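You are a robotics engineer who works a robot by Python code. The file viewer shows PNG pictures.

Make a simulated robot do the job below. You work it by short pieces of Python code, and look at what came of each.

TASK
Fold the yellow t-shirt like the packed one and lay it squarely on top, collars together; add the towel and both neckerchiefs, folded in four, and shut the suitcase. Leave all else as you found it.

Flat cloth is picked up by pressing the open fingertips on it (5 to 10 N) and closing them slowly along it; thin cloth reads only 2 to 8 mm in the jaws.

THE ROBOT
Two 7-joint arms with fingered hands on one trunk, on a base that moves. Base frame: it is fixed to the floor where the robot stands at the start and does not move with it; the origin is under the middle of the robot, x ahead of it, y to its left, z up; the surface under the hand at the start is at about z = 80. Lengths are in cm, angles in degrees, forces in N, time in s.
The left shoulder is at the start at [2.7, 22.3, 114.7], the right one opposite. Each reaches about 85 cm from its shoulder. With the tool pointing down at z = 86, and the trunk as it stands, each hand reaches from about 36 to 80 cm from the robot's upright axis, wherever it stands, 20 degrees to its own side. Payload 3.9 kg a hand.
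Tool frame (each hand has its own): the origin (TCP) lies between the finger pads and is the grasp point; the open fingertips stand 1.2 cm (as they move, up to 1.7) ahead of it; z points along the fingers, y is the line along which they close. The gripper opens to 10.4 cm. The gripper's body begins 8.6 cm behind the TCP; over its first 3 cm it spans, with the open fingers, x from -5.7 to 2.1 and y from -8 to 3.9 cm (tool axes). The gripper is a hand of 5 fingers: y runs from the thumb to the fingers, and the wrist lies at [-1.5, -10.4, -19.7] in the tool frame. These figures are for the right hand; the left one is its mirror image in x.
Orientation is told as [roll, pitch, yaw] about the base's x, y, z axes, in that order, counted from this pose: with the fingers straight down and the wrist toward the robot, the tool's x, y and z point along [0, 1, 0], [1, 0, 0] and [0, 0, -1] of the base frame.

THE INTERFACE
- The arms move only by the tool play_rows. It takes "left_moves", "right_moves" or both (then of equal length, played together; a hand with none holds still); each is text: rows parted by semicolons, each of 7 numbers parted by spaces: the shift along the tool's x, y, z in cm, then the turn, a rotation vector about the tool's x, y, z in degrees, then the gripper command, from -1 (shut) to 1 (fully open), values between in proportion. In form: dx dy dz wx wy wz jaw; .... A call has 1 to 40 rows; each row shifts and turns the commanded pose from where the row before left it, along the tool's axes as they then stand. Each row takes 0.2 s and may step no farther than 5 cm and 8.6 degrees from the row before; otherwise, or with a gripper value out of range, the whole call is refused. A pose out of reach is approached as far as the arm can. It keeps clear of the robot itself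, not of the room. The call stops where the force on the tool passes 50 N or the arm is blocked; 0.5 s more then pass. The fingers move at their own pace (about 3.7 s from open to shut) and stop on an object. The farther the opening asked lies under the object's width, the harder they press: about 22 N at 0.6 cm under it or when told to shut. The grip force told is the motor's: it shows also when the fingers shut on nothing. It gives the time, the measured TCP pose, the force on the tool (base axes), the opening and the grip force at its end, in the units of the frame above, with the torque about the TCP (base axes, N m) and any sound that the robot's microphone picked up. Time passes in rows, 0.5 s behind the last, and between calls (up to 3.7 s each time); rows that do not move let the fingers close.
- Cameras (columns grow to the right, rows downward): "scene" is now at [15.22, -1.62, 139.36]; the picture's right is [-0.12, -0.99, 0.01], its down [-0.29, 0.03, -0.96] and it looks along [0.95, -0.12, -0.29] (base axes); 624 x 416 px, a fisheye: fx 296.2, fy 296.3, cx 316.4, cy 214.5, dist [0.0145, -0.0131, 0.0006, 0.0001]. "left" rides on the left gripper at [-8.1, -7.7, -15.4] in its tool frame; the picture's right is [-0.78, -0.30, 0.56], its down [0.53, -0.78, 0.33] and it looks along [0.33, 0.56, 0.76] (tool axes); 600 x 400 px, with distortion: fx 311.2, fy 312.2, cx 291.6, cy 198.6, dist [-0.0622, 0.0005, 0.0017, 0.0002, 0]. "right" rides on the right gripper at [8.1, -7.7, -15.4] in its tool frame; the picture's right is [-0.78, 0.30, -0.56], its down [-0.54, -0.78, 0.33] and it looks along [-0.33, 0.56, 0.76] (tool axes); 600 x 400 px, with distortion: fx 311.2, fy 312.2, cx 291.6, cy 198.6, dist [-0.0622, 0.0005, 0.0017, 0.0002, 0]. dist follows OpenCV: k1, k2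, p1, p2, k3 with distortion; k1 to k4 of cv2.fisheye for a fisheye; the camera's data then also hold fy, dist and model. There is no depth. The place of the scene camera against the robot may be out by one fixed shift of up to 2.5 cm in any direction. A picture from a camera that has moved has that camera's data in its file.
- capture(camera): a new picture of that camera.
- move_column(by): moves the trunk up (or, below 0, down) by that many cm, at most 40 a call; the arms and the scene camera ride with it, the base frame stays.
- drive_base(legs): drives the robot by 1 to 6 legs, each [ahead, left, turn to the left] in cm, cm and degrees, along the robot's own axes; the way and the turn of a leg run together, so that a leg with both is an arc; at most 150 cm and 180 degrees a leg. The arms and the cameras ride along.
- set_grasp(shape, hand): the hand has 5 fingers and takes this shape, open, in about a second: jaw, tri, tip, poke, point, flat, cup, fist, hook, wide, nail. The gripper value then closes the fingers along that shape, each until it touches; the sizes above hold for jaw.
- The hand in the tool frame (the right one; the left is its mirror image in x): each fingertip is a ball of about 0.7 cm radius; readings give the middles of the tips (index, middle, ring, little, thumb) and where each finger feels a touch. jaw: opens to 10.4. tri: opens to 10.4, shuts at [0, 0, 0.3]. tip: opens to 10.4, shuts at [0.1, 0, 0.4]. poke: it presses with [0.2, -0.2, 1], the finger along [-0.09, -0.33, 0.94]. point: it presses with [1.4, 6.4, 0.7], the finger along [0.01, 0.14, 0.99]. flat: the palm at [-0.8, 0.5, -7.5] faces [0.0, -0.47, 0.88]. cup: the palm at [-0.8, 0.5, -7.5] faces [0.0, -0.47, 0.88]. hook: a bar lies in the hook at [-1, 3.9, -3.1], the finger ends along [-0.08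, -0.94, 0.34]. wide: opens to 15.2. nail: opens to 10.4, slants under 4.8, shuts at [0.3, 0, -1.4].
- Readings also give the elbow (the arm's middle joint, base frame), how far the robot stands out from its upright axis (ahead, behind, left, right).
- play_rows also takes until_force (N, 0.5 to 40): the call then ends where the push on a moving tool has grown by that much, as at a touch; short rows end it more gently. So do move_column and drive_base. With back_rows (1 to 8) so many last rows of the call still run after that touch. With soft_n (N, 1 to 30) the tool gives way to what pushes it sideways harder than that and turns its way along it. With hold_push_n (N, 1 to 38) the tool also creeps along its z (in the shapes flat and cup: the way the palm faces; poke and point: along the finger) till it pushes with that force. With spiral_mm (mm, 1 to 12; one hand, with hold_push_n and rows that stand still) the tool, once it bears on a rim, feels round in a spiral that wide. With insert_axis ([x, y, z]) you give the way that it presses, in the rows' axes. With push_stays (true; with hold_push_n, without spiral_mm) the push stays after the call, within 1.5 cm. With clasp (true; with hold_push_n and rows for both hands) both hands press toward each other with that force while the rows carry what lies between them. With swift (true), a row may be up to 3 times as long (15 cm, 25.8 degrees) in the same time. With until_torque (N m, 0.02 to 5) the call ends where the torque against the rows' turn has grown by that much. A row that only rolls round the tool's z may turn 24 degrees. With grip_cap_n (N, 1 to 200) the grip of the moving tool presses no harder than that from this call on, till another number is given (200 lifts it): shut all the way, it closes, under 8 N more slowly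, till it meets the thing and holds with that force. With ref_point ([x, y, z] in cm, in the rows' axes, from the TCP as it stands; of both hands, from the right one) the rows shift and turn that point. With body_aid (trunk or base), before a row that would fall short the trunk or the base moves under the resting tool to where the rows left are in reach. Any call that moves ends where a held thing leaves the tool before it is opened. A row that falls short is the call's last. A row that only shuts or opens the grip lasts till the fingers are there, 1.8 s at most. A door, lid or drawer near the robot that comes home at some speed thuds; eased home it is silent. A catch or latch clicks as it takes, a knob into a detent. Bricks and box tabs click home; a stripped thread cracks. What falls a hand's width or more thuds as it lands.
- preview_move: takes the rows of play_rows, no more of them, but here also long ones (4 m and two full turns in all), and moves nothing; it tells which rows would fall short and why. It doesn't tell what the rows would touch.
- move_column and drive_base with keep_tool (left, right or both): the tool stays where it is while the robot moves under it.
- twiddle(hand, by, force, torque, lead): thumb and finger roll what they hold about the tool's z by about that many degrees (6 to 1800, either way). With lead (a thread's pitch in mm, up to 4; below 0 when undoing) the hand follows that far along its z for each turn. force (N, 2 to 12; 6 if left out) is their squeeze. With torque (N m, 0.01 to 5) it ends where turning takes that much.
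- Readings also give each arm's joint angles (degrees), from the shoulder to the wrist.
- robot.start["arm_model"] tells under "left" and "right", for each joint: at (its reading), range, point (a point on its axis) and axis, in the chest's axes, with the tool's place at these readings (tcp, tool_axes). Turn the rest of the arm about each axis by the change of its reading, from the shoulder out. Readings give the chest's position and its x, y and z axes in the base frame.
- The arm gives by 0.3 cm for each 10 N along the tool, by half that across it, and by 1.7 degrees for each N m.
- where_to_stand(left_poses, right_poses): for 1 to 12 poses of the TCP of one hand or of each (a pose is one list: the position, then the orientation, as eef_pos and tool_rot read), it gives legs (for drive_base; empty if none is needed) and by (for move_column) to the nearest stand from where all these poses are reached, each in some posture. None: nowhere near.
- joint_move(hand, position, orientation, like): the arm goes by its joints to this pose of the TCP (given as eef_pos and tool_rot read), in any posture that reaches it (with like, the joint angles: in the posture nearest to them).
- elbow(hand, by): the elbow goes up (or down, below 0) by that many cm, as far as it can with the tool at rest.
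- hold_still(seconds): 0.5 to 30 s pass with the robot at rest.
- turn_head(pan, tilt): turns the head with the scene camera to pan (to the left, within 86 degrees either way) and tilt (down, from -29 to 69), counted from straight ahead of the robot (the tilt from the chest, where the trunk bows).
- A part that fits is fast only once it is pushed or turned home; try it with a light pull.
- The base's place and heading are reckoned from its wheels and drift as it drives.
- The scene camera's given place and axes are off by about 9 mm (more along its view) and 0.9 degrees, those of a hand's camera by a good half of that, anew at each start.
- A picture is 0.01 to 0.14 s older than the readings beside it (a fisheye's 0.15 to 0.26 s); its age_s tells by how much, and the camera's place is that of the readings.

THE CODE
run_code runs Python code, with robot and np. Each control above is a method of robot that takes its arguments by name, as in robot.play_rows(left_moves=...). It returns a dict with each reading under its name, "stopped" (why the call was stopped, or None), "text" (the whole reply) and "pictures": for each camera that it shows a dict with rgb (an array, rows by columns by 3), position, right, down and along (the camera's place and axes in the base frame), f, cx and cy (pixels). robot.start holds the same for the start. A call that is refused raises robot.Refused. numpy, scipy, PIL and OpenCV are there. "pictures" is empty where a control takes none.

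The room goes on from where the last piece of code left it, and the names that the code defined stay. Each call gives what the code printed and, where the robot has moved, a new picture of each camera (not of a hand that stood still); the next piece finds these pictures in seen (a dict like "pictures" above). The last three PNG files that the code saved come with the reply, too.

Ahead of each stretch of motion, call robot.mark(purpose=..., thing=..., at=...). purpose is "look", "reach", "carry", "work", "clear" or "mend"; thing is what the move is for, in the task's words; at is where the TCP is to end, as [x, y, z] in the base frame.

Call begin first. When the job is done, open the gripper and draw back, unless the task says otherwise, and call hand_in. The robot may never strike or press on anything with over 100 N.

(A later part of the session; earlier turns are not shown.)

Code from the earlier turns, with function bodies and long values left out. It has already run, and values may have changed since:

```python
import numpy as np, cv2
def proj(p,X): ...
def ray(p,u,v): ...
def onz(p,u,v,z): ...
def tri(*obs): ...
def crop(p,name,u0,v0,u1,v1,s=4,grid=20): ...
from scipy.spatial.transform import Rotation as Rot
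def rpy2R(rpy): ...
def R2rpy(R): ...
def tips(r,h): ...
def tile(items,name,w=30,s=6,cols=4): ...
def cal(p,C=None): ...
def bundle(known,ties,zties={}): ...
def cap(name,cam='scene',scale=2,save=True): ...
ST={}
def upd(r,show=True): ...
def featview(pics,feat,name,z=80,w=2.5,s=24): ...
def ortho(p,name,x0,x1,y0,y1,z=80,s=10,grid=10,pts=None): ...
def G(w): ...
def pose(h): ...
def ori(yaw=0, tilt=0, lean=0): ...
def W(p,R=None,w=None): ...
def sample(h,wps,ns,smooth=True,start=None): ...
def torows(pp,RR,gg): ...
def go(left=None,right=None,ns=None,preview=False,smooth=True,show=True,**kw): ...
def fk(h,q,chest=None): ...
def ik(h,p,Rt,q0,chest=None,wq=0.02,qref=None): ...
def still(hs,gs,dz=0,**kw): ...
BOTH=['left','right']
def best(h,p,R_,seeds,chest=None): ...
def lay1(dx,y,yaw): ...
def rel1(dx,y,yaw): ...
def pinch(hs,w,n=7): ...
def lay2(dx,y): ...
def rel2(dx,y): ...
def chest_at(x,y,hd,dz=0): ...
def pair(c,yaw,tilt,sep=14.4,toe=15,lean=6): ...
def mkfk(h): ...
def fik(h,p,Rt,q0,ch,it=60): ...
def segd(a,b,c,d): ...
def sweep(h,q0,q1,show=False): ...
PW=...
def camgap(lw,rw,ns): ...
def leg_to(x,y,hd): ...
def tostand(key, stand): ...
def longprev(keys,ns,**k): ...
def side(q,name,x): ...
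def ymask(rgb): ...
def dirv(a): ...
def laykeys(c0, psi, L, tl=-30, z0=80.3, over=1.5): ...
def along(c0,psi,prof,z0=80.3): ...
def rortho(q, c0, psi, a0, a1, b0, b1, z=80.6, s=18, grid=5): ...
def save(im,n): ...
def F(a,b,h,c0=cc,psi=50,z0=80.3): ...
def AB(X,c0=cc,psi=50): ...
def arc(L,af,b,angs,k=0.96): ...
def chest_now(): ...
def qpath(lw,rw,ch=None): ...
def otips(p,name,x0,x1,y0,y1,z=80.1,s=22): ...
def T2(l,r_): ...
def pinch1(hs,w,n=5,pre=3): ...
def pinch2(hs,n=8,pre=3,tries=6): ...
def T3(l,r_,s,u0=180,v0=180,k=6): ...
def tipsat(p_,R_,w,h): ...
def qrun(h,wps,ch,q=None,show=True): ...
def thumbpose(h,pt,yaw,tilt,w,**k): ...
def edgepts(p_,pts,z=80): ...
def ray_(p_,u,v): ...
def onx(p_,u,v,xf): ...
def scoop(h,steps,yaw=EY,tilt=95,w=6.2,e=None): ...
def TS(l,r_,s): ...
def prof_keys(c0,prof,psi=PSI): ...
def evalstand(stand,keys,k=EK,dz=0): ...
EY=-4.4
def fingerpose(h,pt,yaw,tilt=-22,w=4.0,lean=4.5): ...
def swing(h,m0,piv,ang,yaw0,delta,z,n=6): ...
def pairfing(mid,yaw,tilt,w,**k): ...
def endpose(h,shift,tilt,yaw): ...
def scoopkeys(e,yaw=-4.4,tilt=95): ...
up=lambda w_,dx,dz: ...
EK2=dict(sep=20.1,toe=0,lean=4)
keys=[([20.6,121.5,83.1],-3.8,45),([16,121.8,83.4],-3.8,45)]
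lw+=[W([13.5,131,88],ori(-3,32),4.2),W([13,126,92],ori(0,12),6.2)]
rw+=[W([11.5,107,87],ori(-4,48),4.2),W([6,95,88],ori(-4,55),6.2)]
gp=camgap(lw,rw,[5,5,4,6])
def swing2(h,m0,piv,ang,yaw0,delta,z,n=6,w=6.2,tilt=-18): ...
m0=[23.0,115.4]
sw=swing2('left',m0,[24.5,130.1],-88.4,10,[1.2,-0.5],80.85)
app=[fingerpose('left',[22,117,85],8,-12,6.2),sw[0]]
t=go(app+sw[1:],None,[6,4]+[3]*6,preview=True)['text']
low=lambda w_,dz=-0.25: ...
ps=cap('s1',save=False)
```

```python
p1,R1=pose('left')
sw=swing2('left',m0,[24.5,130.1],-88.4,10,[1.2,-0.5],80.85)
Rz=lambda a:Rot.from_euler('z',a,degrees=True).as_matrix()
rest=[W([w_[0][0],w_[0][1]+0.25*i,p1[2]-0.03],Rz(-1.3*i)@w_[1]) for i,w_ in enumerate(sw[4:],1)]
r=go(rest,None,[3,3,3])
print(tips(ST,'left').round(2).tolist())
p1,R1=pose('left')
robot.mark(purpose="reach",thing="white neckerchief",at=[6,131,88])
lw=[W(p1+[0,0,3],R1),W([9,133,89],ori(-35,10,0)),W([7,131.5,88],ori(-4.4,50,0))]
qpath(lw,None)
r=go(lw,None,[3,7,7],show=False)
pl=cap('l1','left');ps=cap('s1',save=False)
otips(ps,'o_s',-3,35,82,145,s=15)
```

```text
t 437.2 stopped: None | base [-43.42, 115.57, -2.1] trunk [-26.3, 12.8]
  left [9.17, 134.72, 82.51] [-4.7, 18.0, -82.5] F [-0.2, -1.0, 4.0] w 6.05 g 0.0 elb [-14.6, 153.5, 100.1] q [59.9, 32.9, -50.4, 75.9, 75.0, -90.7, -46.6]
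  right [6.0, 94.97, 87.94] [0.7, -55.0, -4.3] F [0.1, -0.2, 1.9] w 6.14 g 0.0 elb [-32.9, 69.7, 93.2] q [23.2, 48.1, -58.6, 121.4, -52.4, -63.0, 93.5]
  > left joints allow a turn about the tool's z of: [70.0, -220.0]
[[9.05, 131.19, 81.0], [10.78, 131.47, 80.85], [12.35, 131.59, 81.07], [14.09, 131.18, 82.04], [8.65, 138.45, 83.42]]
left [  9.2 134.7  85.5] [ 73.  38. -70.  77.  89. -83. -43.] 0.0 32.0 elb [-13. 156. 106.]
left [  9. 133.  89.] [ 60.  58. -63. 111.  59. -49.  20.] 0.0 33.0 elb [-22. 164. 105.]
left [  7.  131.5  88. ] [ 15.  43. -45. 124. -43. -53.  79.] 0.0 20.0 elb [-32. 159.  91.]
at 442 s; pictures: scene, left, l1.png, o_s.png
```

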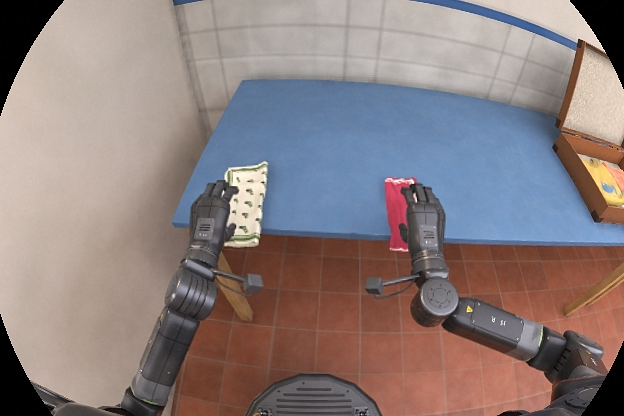

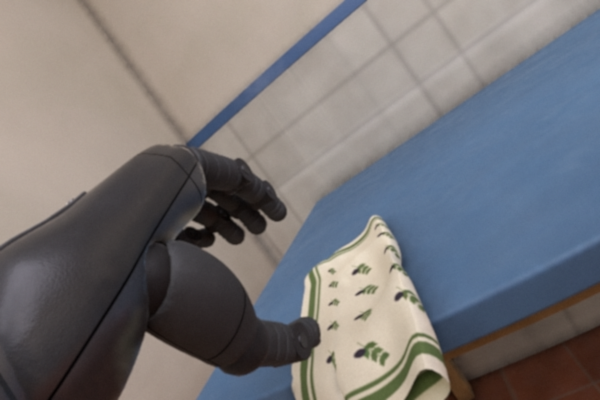

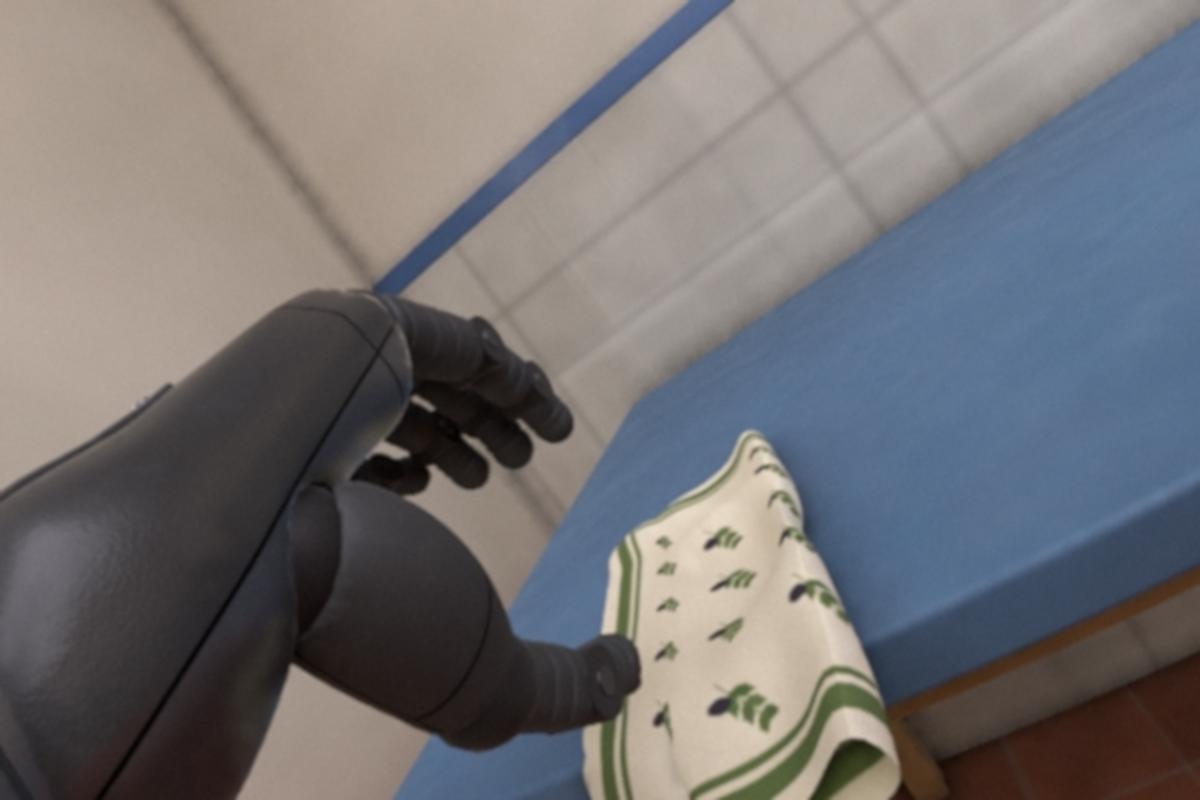

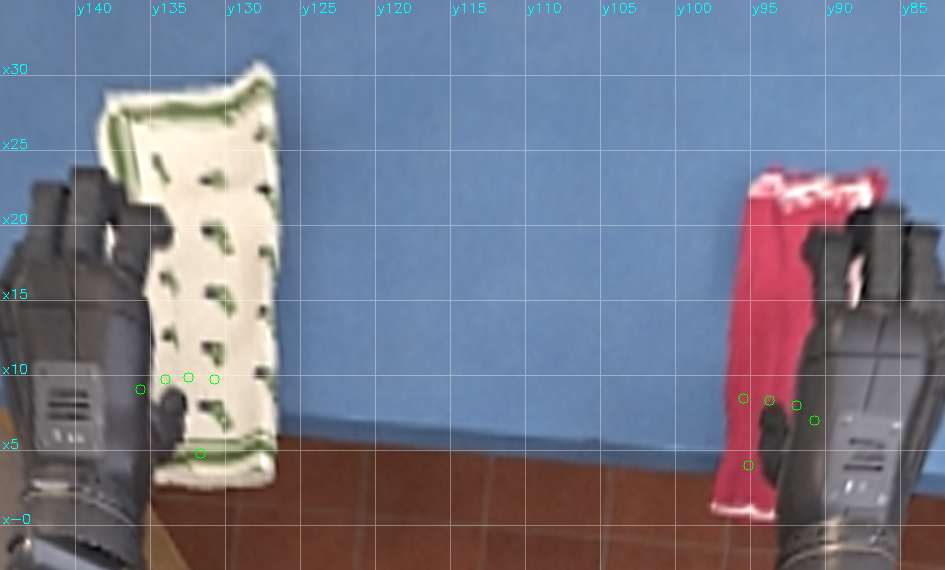

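```python
print(ST['left_joint angles'],ST['left_elbow'],ST['right_joint angles'])
lw=[W([3.0,132,85.3],ori(EY,65)),W([1.8,132.3,81.5],ori(EY,82)),W([2.3,132.4,78.2],ori(EY,95),6.2)]
rw=[W([0.5,93.5,85.3],ori(EY,67)),W([-1.2,93.1,81.5],ori(EY,82)),W([-0.8,93,78.2],ori(EY,95),6.2)]
qpath(lw,rw);t=go(lw,rw,[4,4,4],preview=True)['text']
if 'every row is in reach' in t:
    robot.mark(purpose="reach",thing="neckerchiefs",at=[2.3,132.4,78.2])
    r=go(lw,rw,[4,4,4])
    pl=cap('l1','left');pr=cap('r1','right');ps=cap('s1',save=False)
    crop(ps,'s1c',190,150,460,300,4)
    for h in BOTH: print(h,tips(ST,h).round(1).tolist())
```

```text
[-2.0, 19.0, -17.8, 123.7, -29.7, -34.4, 42.7] [-40.2, 147.9, 83.5] [23.2, 48.0, -58.6, 121.3, -52.4, -63.0, 93.5]
left [  3.  132.   85.3] [-18.  -5.  -0. 116. -38.   8.  34.] 0.0 18.0 elb [-49. 135.  83.]
left [  1.8 132.3  81.5] [-14.   3.  -6.  95.   7.  43.  -6.] 0.0 26.0 elb [-48. 140.  83.]
left [  2.3 132.4  78.2] [ -2.  10. -19.  70.  19.  72. -12.] 0.0 33.0 elb [-41. 143.  82.]
right [ 0.5 93.5 85.3] [  9.  48. -58. 116. -82. -66. 111.] 0.0 28.0 elb [-38.  70.  92.]
right [-1.2 93.1 81.5] [   5.   40.  -57.   97. -108.  -76.  131.] 0.0 39.0 elb [-40.  73.  89.]
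right [-0.8 93.  78.2] [   9.   30.  -57.   73. -121.  -89.  145.] 0.0 26.0 elb [-37.  78.  86.]
every row is in reach
left fingertips at the last pose, as now bent (base frame): [[2.3, 131.8, 82.0], [2.5, 133.5, 82.0], [2.2, 135.2, 81.9], [1.1, 136.8, 82.1], [3.0, 132.3, 74.3]]
right fingertips at the last pose, as now bent (base frame): [[-0.6, 93.6, 82.0], [-0.7, 91.9, 81.9], [-1.2, 90.2, 82.1], [-2.6, 88.9, 82.2], [0.0, 92.9, 74.3]]
t 446.4 stopped: None | base [-43.42, 115.57, -2.1] trunk [-26.3, 12.8]
  left [2.37, 132.32, 78.15] [-177.7, -84.7, 173.2] F [0.5, -0.5, 0.1] w 6.05 g 0.1 elb [-33.1, 151.2, 85.3] q [12.8, 27.5, -59.2, 69.8, -123.3, -87.0, 148.2]
  right [-0.69, 92.94, 78.2] [-179.0, -85.1, 174.7] F [0.3, -0.4, 3.3] w 6.14 g 0.1 elb [-35.2, 77.0, 86.6] q [14.5, 32.5, -67.2, 73.3, -114.6, -93.9, 142.2]
  > left joints allow a turn about the tool's z of: [160.0, -40.0]
  > right joints allow a turn about the tool's z of: [40.0, -110.0]
left [[2.4, 131.8, 82.0], [2.5, 133.5, 81.9], [2.3, 135.1, 81.9], [1.2, 136.8, 82.1], [3.0, 132.3, 74.3]]
right [[-0.6, 93.6, 82.0], [-0.7, 91.9, 82.0], [-1.3, 90.1, 82.1], [-2.6, 88.9, 82.2], [-0.1, 92.8, 74.4]]
at 446 s; pictures: scene, right, left, l1.png, r1.png, s1c.png
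```

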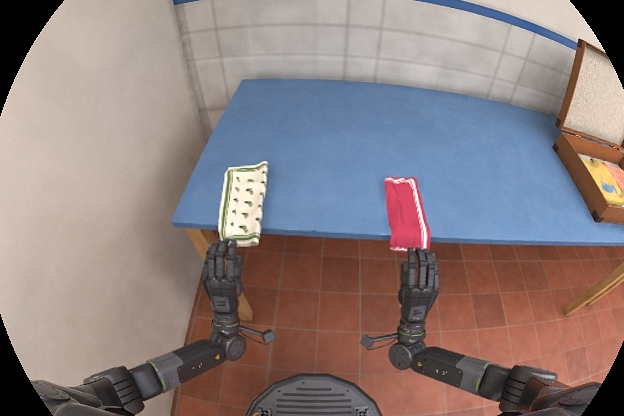

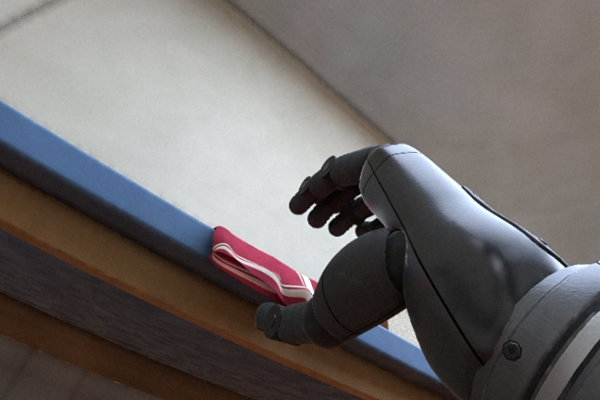

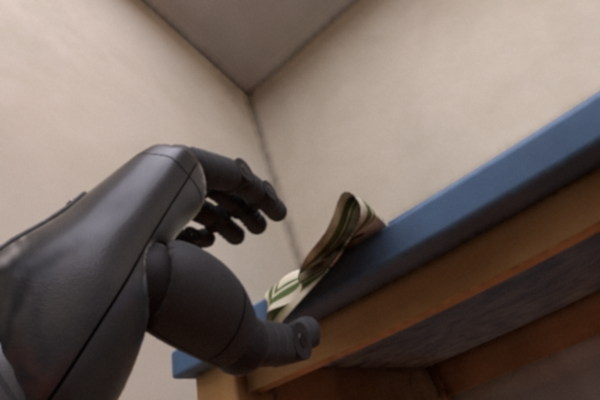

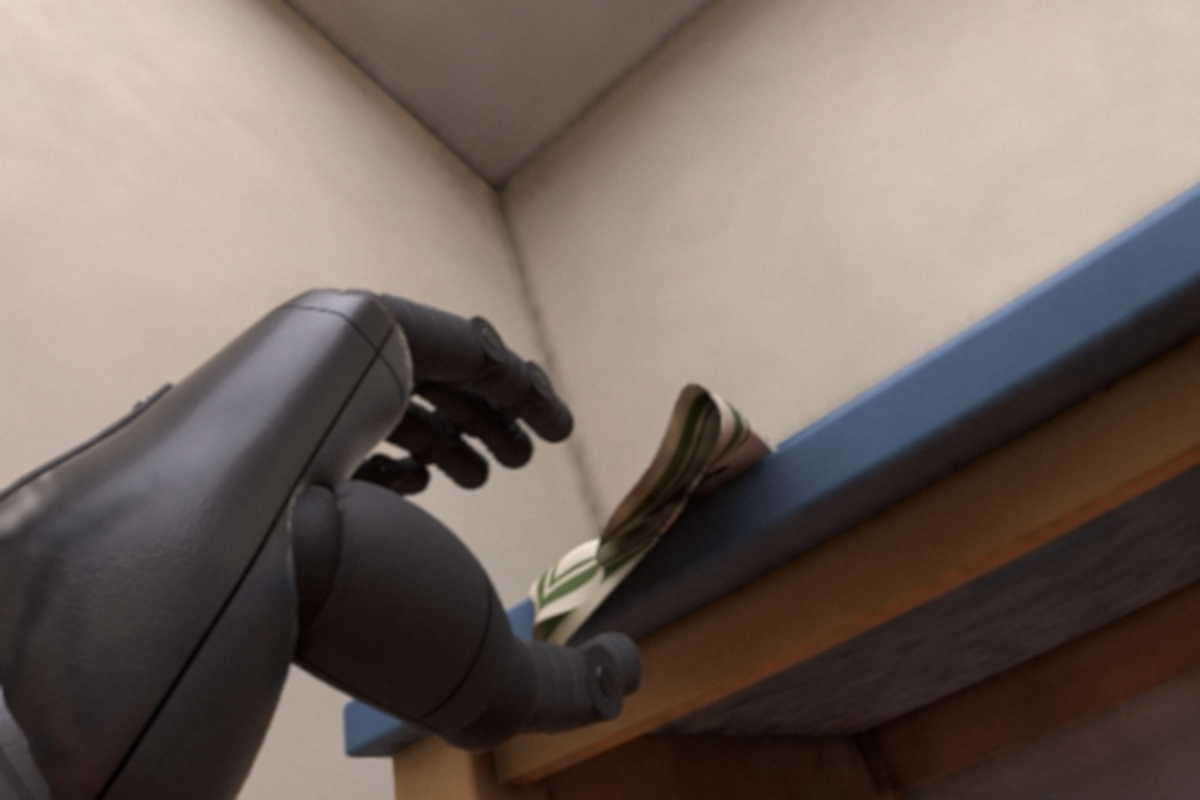

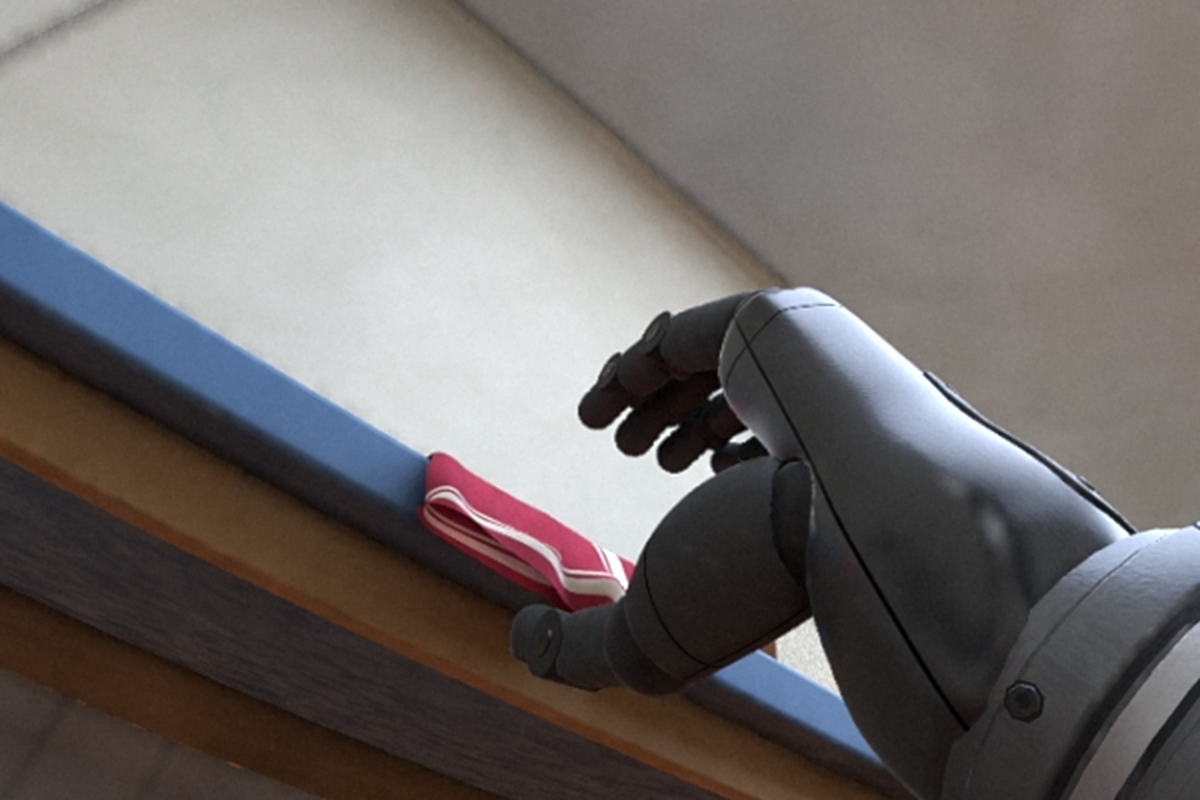

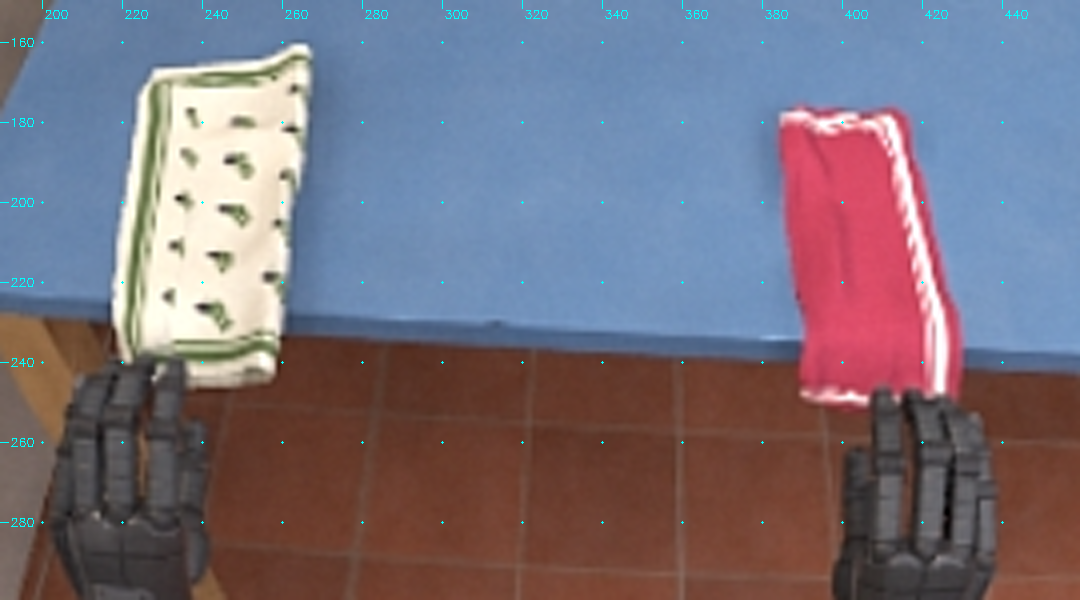

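```python
pl=cap('l','left');pr=cap('r','right');ps=cap('s','scene')
```

```text
at 446 s; pictures: l.png, r.png, s.png
```

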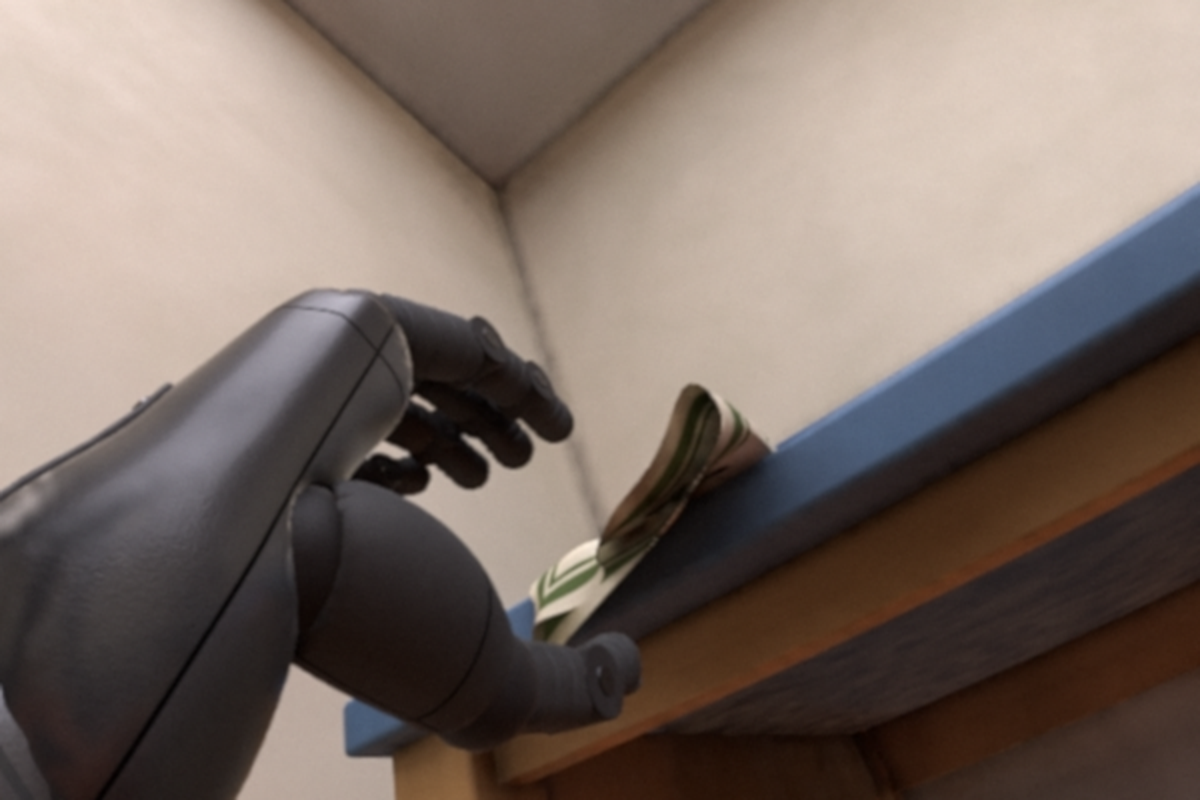

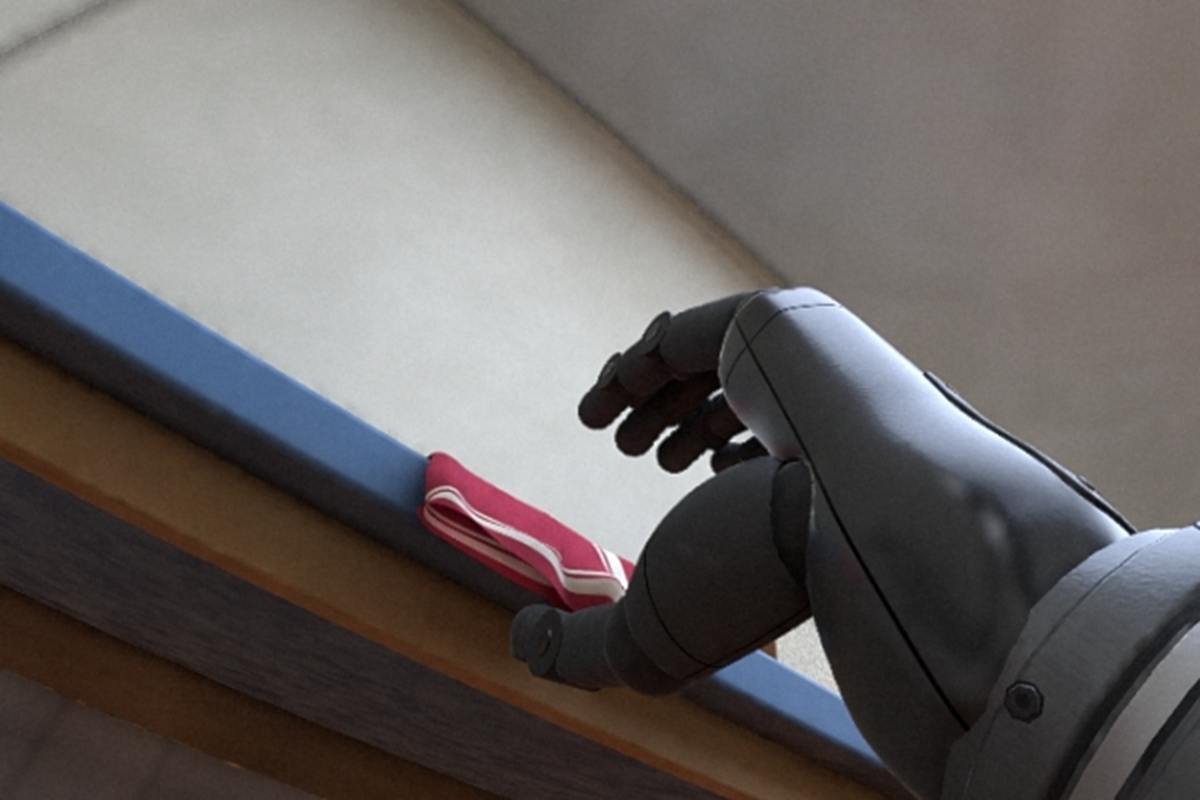

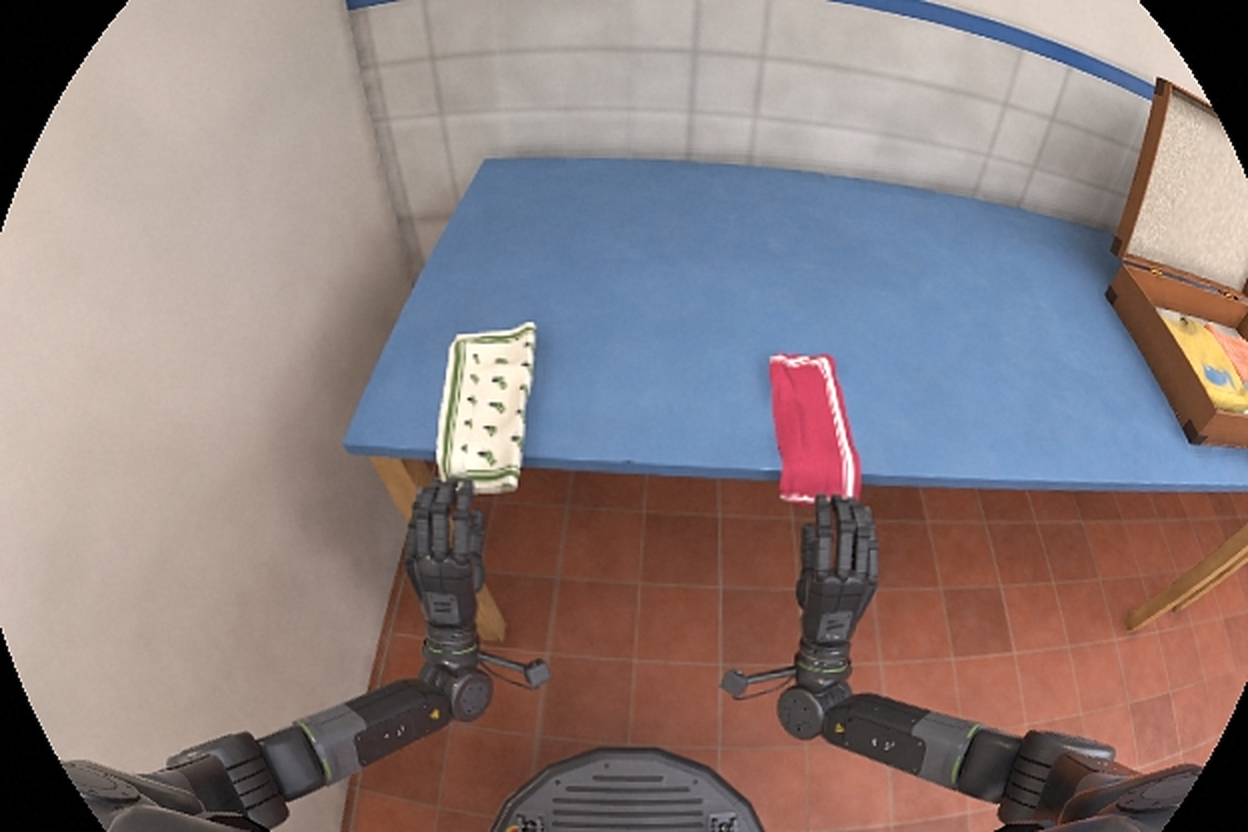

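```python
def scoop2(h,steps,e,yaw=EY,tilt=95,w=6.2):
    d=dirv(yaw)
    return [thumbpose(h,[e[0]+d[0]*a,e[1]+d[1]*a,z],yaw,tilt,w,sep=0,toe=0,lean=0) for a,z in steps]
steps=[(-2.5,74.3),(1.0,74.3),(0.8,75.4),(-0.3,76.0),(-1.3,76.5)]
lw=scoop2('left',steps,(8.2,131.9));rw=scoop2('right',steps,(4.7,92.6))
for a,b in zip(lw,rw): print(a[0].round(1),b[0].round(1))
ns=[2,4,3,3,3]
qpath(lw,rw)
r=go(lw,rw,ns,preview=True)
```

```text
[  5.1 132.1  78.2] [ 1.6 92.8 78.2]
[  8.6 131.9  78.2] [ 5.1 92.6 78.2]
[  8.4 131.9  79.3] [ 4.9 92.6 79.3]
[  7.3 132.   79.9] [ 3.8 92.7 79.9]
[  6.3 132.   80.4] [ 2.8 92.7 80.4]
left [  5.1 132.1  78.2] [  19.   27.  -65.   65. -118.  -88.  149.] 0.0 23.0 elb [-30. 151.  86.]
left [  8.6 131.9  78.2] [  25.   24.  -68.   59. -115.  -88.  151.] 0.0 21.0 elb [-27. 149.  86.]
left [  8.4 131.9  79.3] [  24.   26.  -68.   63. -114.  -87.  149.] 0.0 23.0 elb [-28. 150.  87.]
left [  7.3 132.   79.9] [  23.   28.  -67.   67. -115.  -86.  147.] 0.0 25.0 elb [-29. 151.  87.]
left [  6.3 132.   80.4] [  21.   29.  -66.   70. -116.  -86.  146.] 0.0 26.0 elb [-29. 152.  87.]
right [ 1.6 92.8 78.2] [  14.   29.  -60.   69. -119.  -89.  146.] 0.0 26.0 elb [-35.  79.  86.]
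right [ 5.1 92.6 78.2] [  19.   27.  -61.   63. -117.  -88.  149.] 0.0 23.0 elb [-33.  80.  86.]
right [ 4.9 92.6 79.3] [  18.   29.  -61.   67. -116.  -87.  147.] 0.0 25.0 elb [-33.  79.  86.]
right [ 3.8 92.7 79.9] [  16.   30.  -60.   71. -117.  -86.  145.] 0.0 27.0 elb [-34.  78.  86.]
right [ 2.8 92.7 80.4] [  14.   31.  -59.   74. -118.  -86.  144.] 0.0 28.0 elb [-35.  78.  86.]
every row is in reach
left fingertips at the last pose, as now bent (base frame): [[6.3, 131.5, 84.2], [6.5, 133.2, 84.2], [6.2, 134.9, 84.1], [5.1, 136.5, 84.3], [6.9, 132.0, 76.5]]
right fingertips at the last pose, as now bent (base frame): [[2.9, 93.4, 84.2], [2.8, 91.7, 84.1], [2.3, 90.0, 84.3], [0.9, 88.7, 84.3], [3.5, 92.7, 76.5]]
at 446 s; pictures: scene
```

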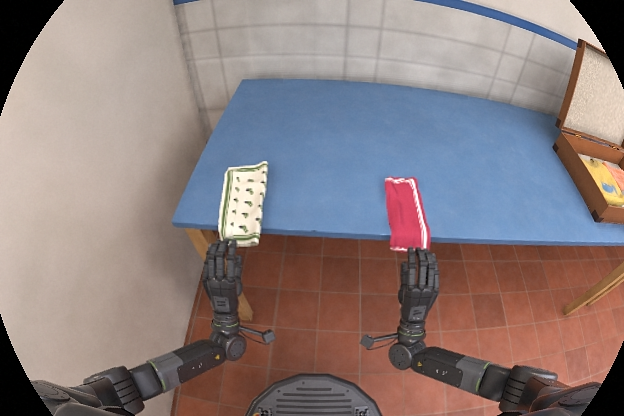

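```python
robot.mark(purpose='reach',thing='both neckerchiefs',at=[6.3,132.0,80.4])
r=go(lw,rw,ns,until_force=6)
pl=cap('l','left');pr=cap('r','right');ps=cap('s','scene',save=False);crop(ps,'s',180,140,480,300,4)
```

```text
t 451.4 stopped: None | base [-43.42, 115.57, -2.1] trunk [-26.3, 12.8]
  left [6.28, 132.08, 80.36] [-178.2, -85.2, 173.8] F [0.6, -0.5, 0.2] w 6.05 g 0.1 elb [-31.0, 151.2, 85.8] q [17.0, 27.6, -58.4, 70.9, -120.9, -82.1, 147.6]
  right [2.84, 92.72, 80.36] [-179.4, -84.6, 175.1] F [0.5, -0.3, 3.2] w 6.14 g 0.0 elb [-33.4, 76.8, 87.2] q [18.1, 32.7, -65.8, 74.0, -113.0, -89.9, 142.1]
  > left joints allow a turn about the tool's z of: [150.0, -40.0]
  > right joints allow a turn about the tool's z of: [40.0, -100.0]
at 451 s; pictures: scene, right, left, l.png, r.png, s.png
```

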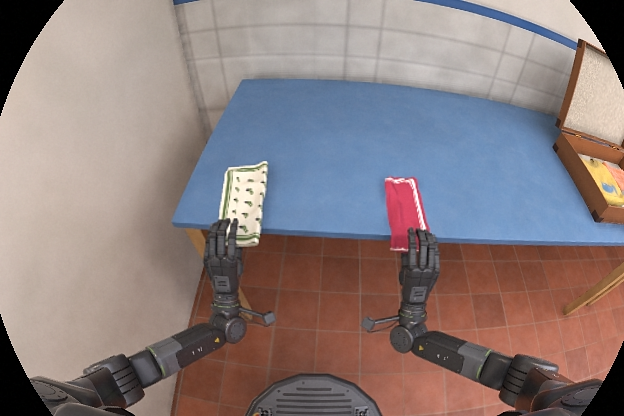

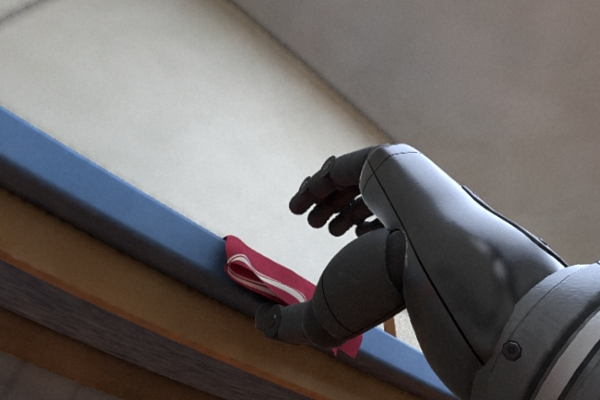

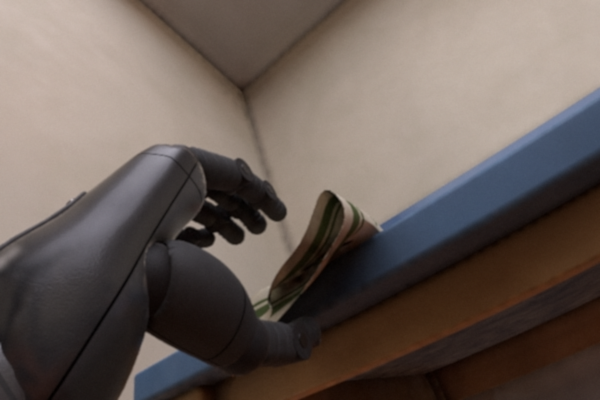

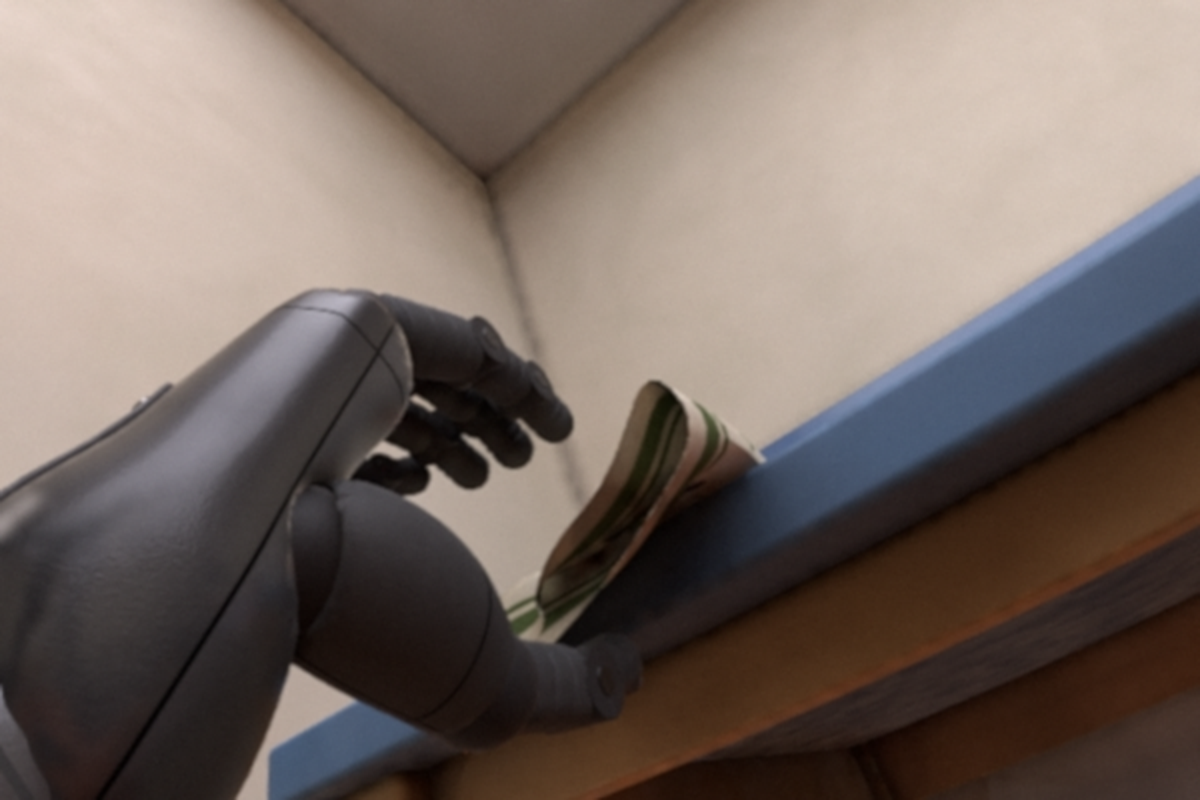

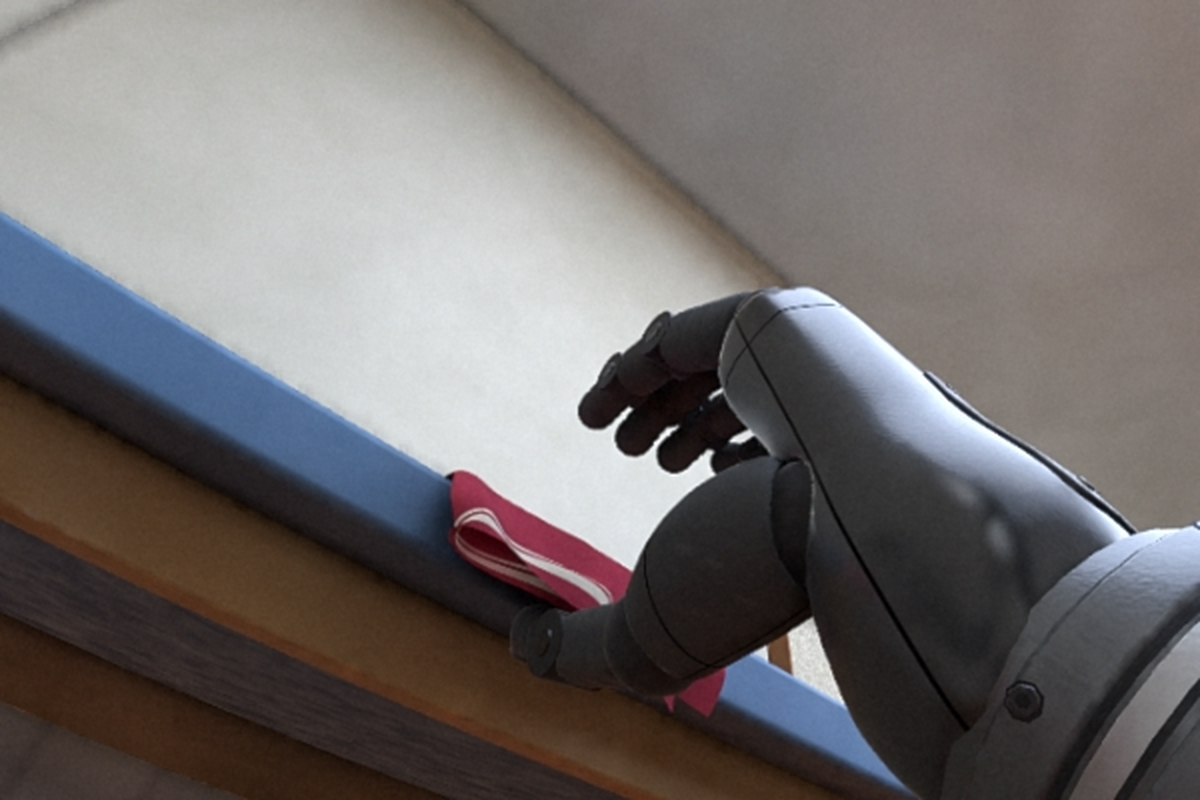

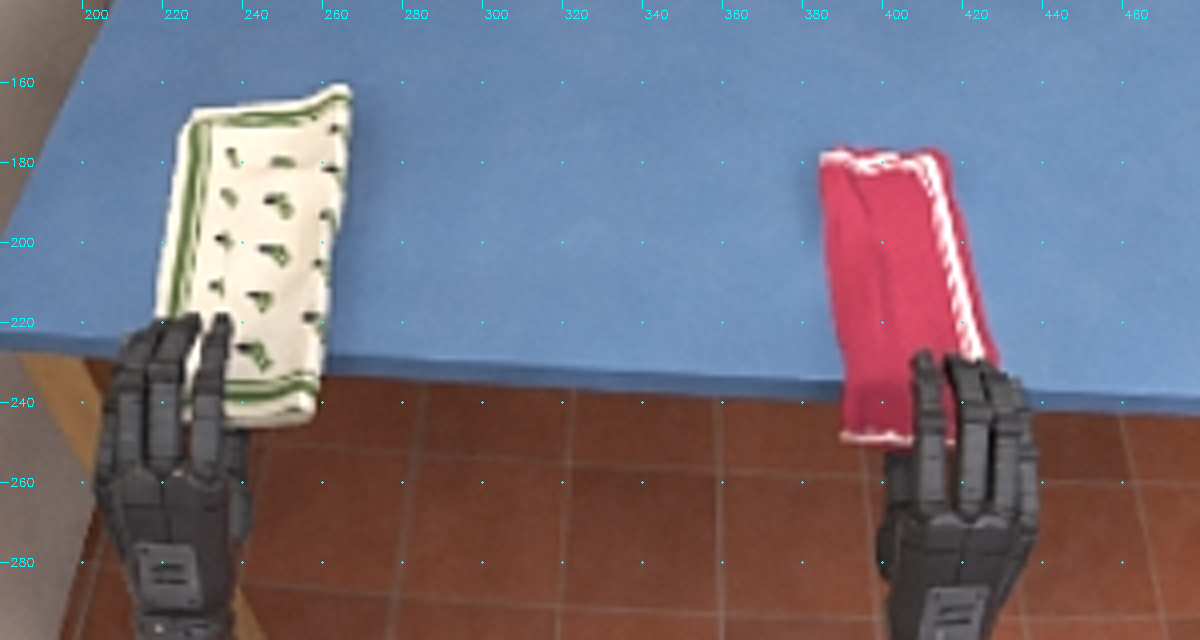

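```python
c=cal(ps)
print(onz(c,245,245.5,80.3).round(1),onz(c,257,244,81).round(1),onz(c,405,250,78.5).round(1),onz(c,390,249,78.5).round(1))
robot.mark(purpose='reach',thing='both neckerchiefs',at=[6.3,132.0,80.4])
r=still(BOTH,[-1,-1])
pl=cap('l','left');pr=cap('r','right');ps=cap('s','scene',save=False);crop(ps,'s',180,140,480,300,4)
```

```text
[  2.6 129.6  80.3] [  2.5 126.8  81. ] [ 1.5 93.5 78.5] [ 2.  97.1 78.5]
t 455.3 stopped: None | base [-43.42, 115.57, -2.1] trunk [-26.3, 12.8]
  left [6.25, 132.13, 80.45] [-177.6, -85.1, 173.2] F [-0.2, -0.1, 2.6] w 0.0 g 22.0 elb [-31.0, 151.3, 85.8] q [17.0, 27.7, -58.4, 70.9, -120.9, -82.1, 147.6]
  right [2.82, 92.73, 80.38] [-179.5, -84.6, 175.2] F [0.5, -0.3, 3.6] w 0.0 g 22.0 elb [-33.4, 76.8, 87.2] q [18.2, 32.6, -65.8, 74.0, -113.0, -89.9, 142.1]
  > left_mean force: [0.44, -0.56, 0.56]
  > right_mean force: [0.56, -0.25, 3.28]
  > left joints allow a turn about the tool's z of: [150.0, -40.0]
  > right joints allow a turn about the tool's z of: [40.0, -100.0]
at 456 s; pictures: scene, right, left, l.png, r.png, s.png
```

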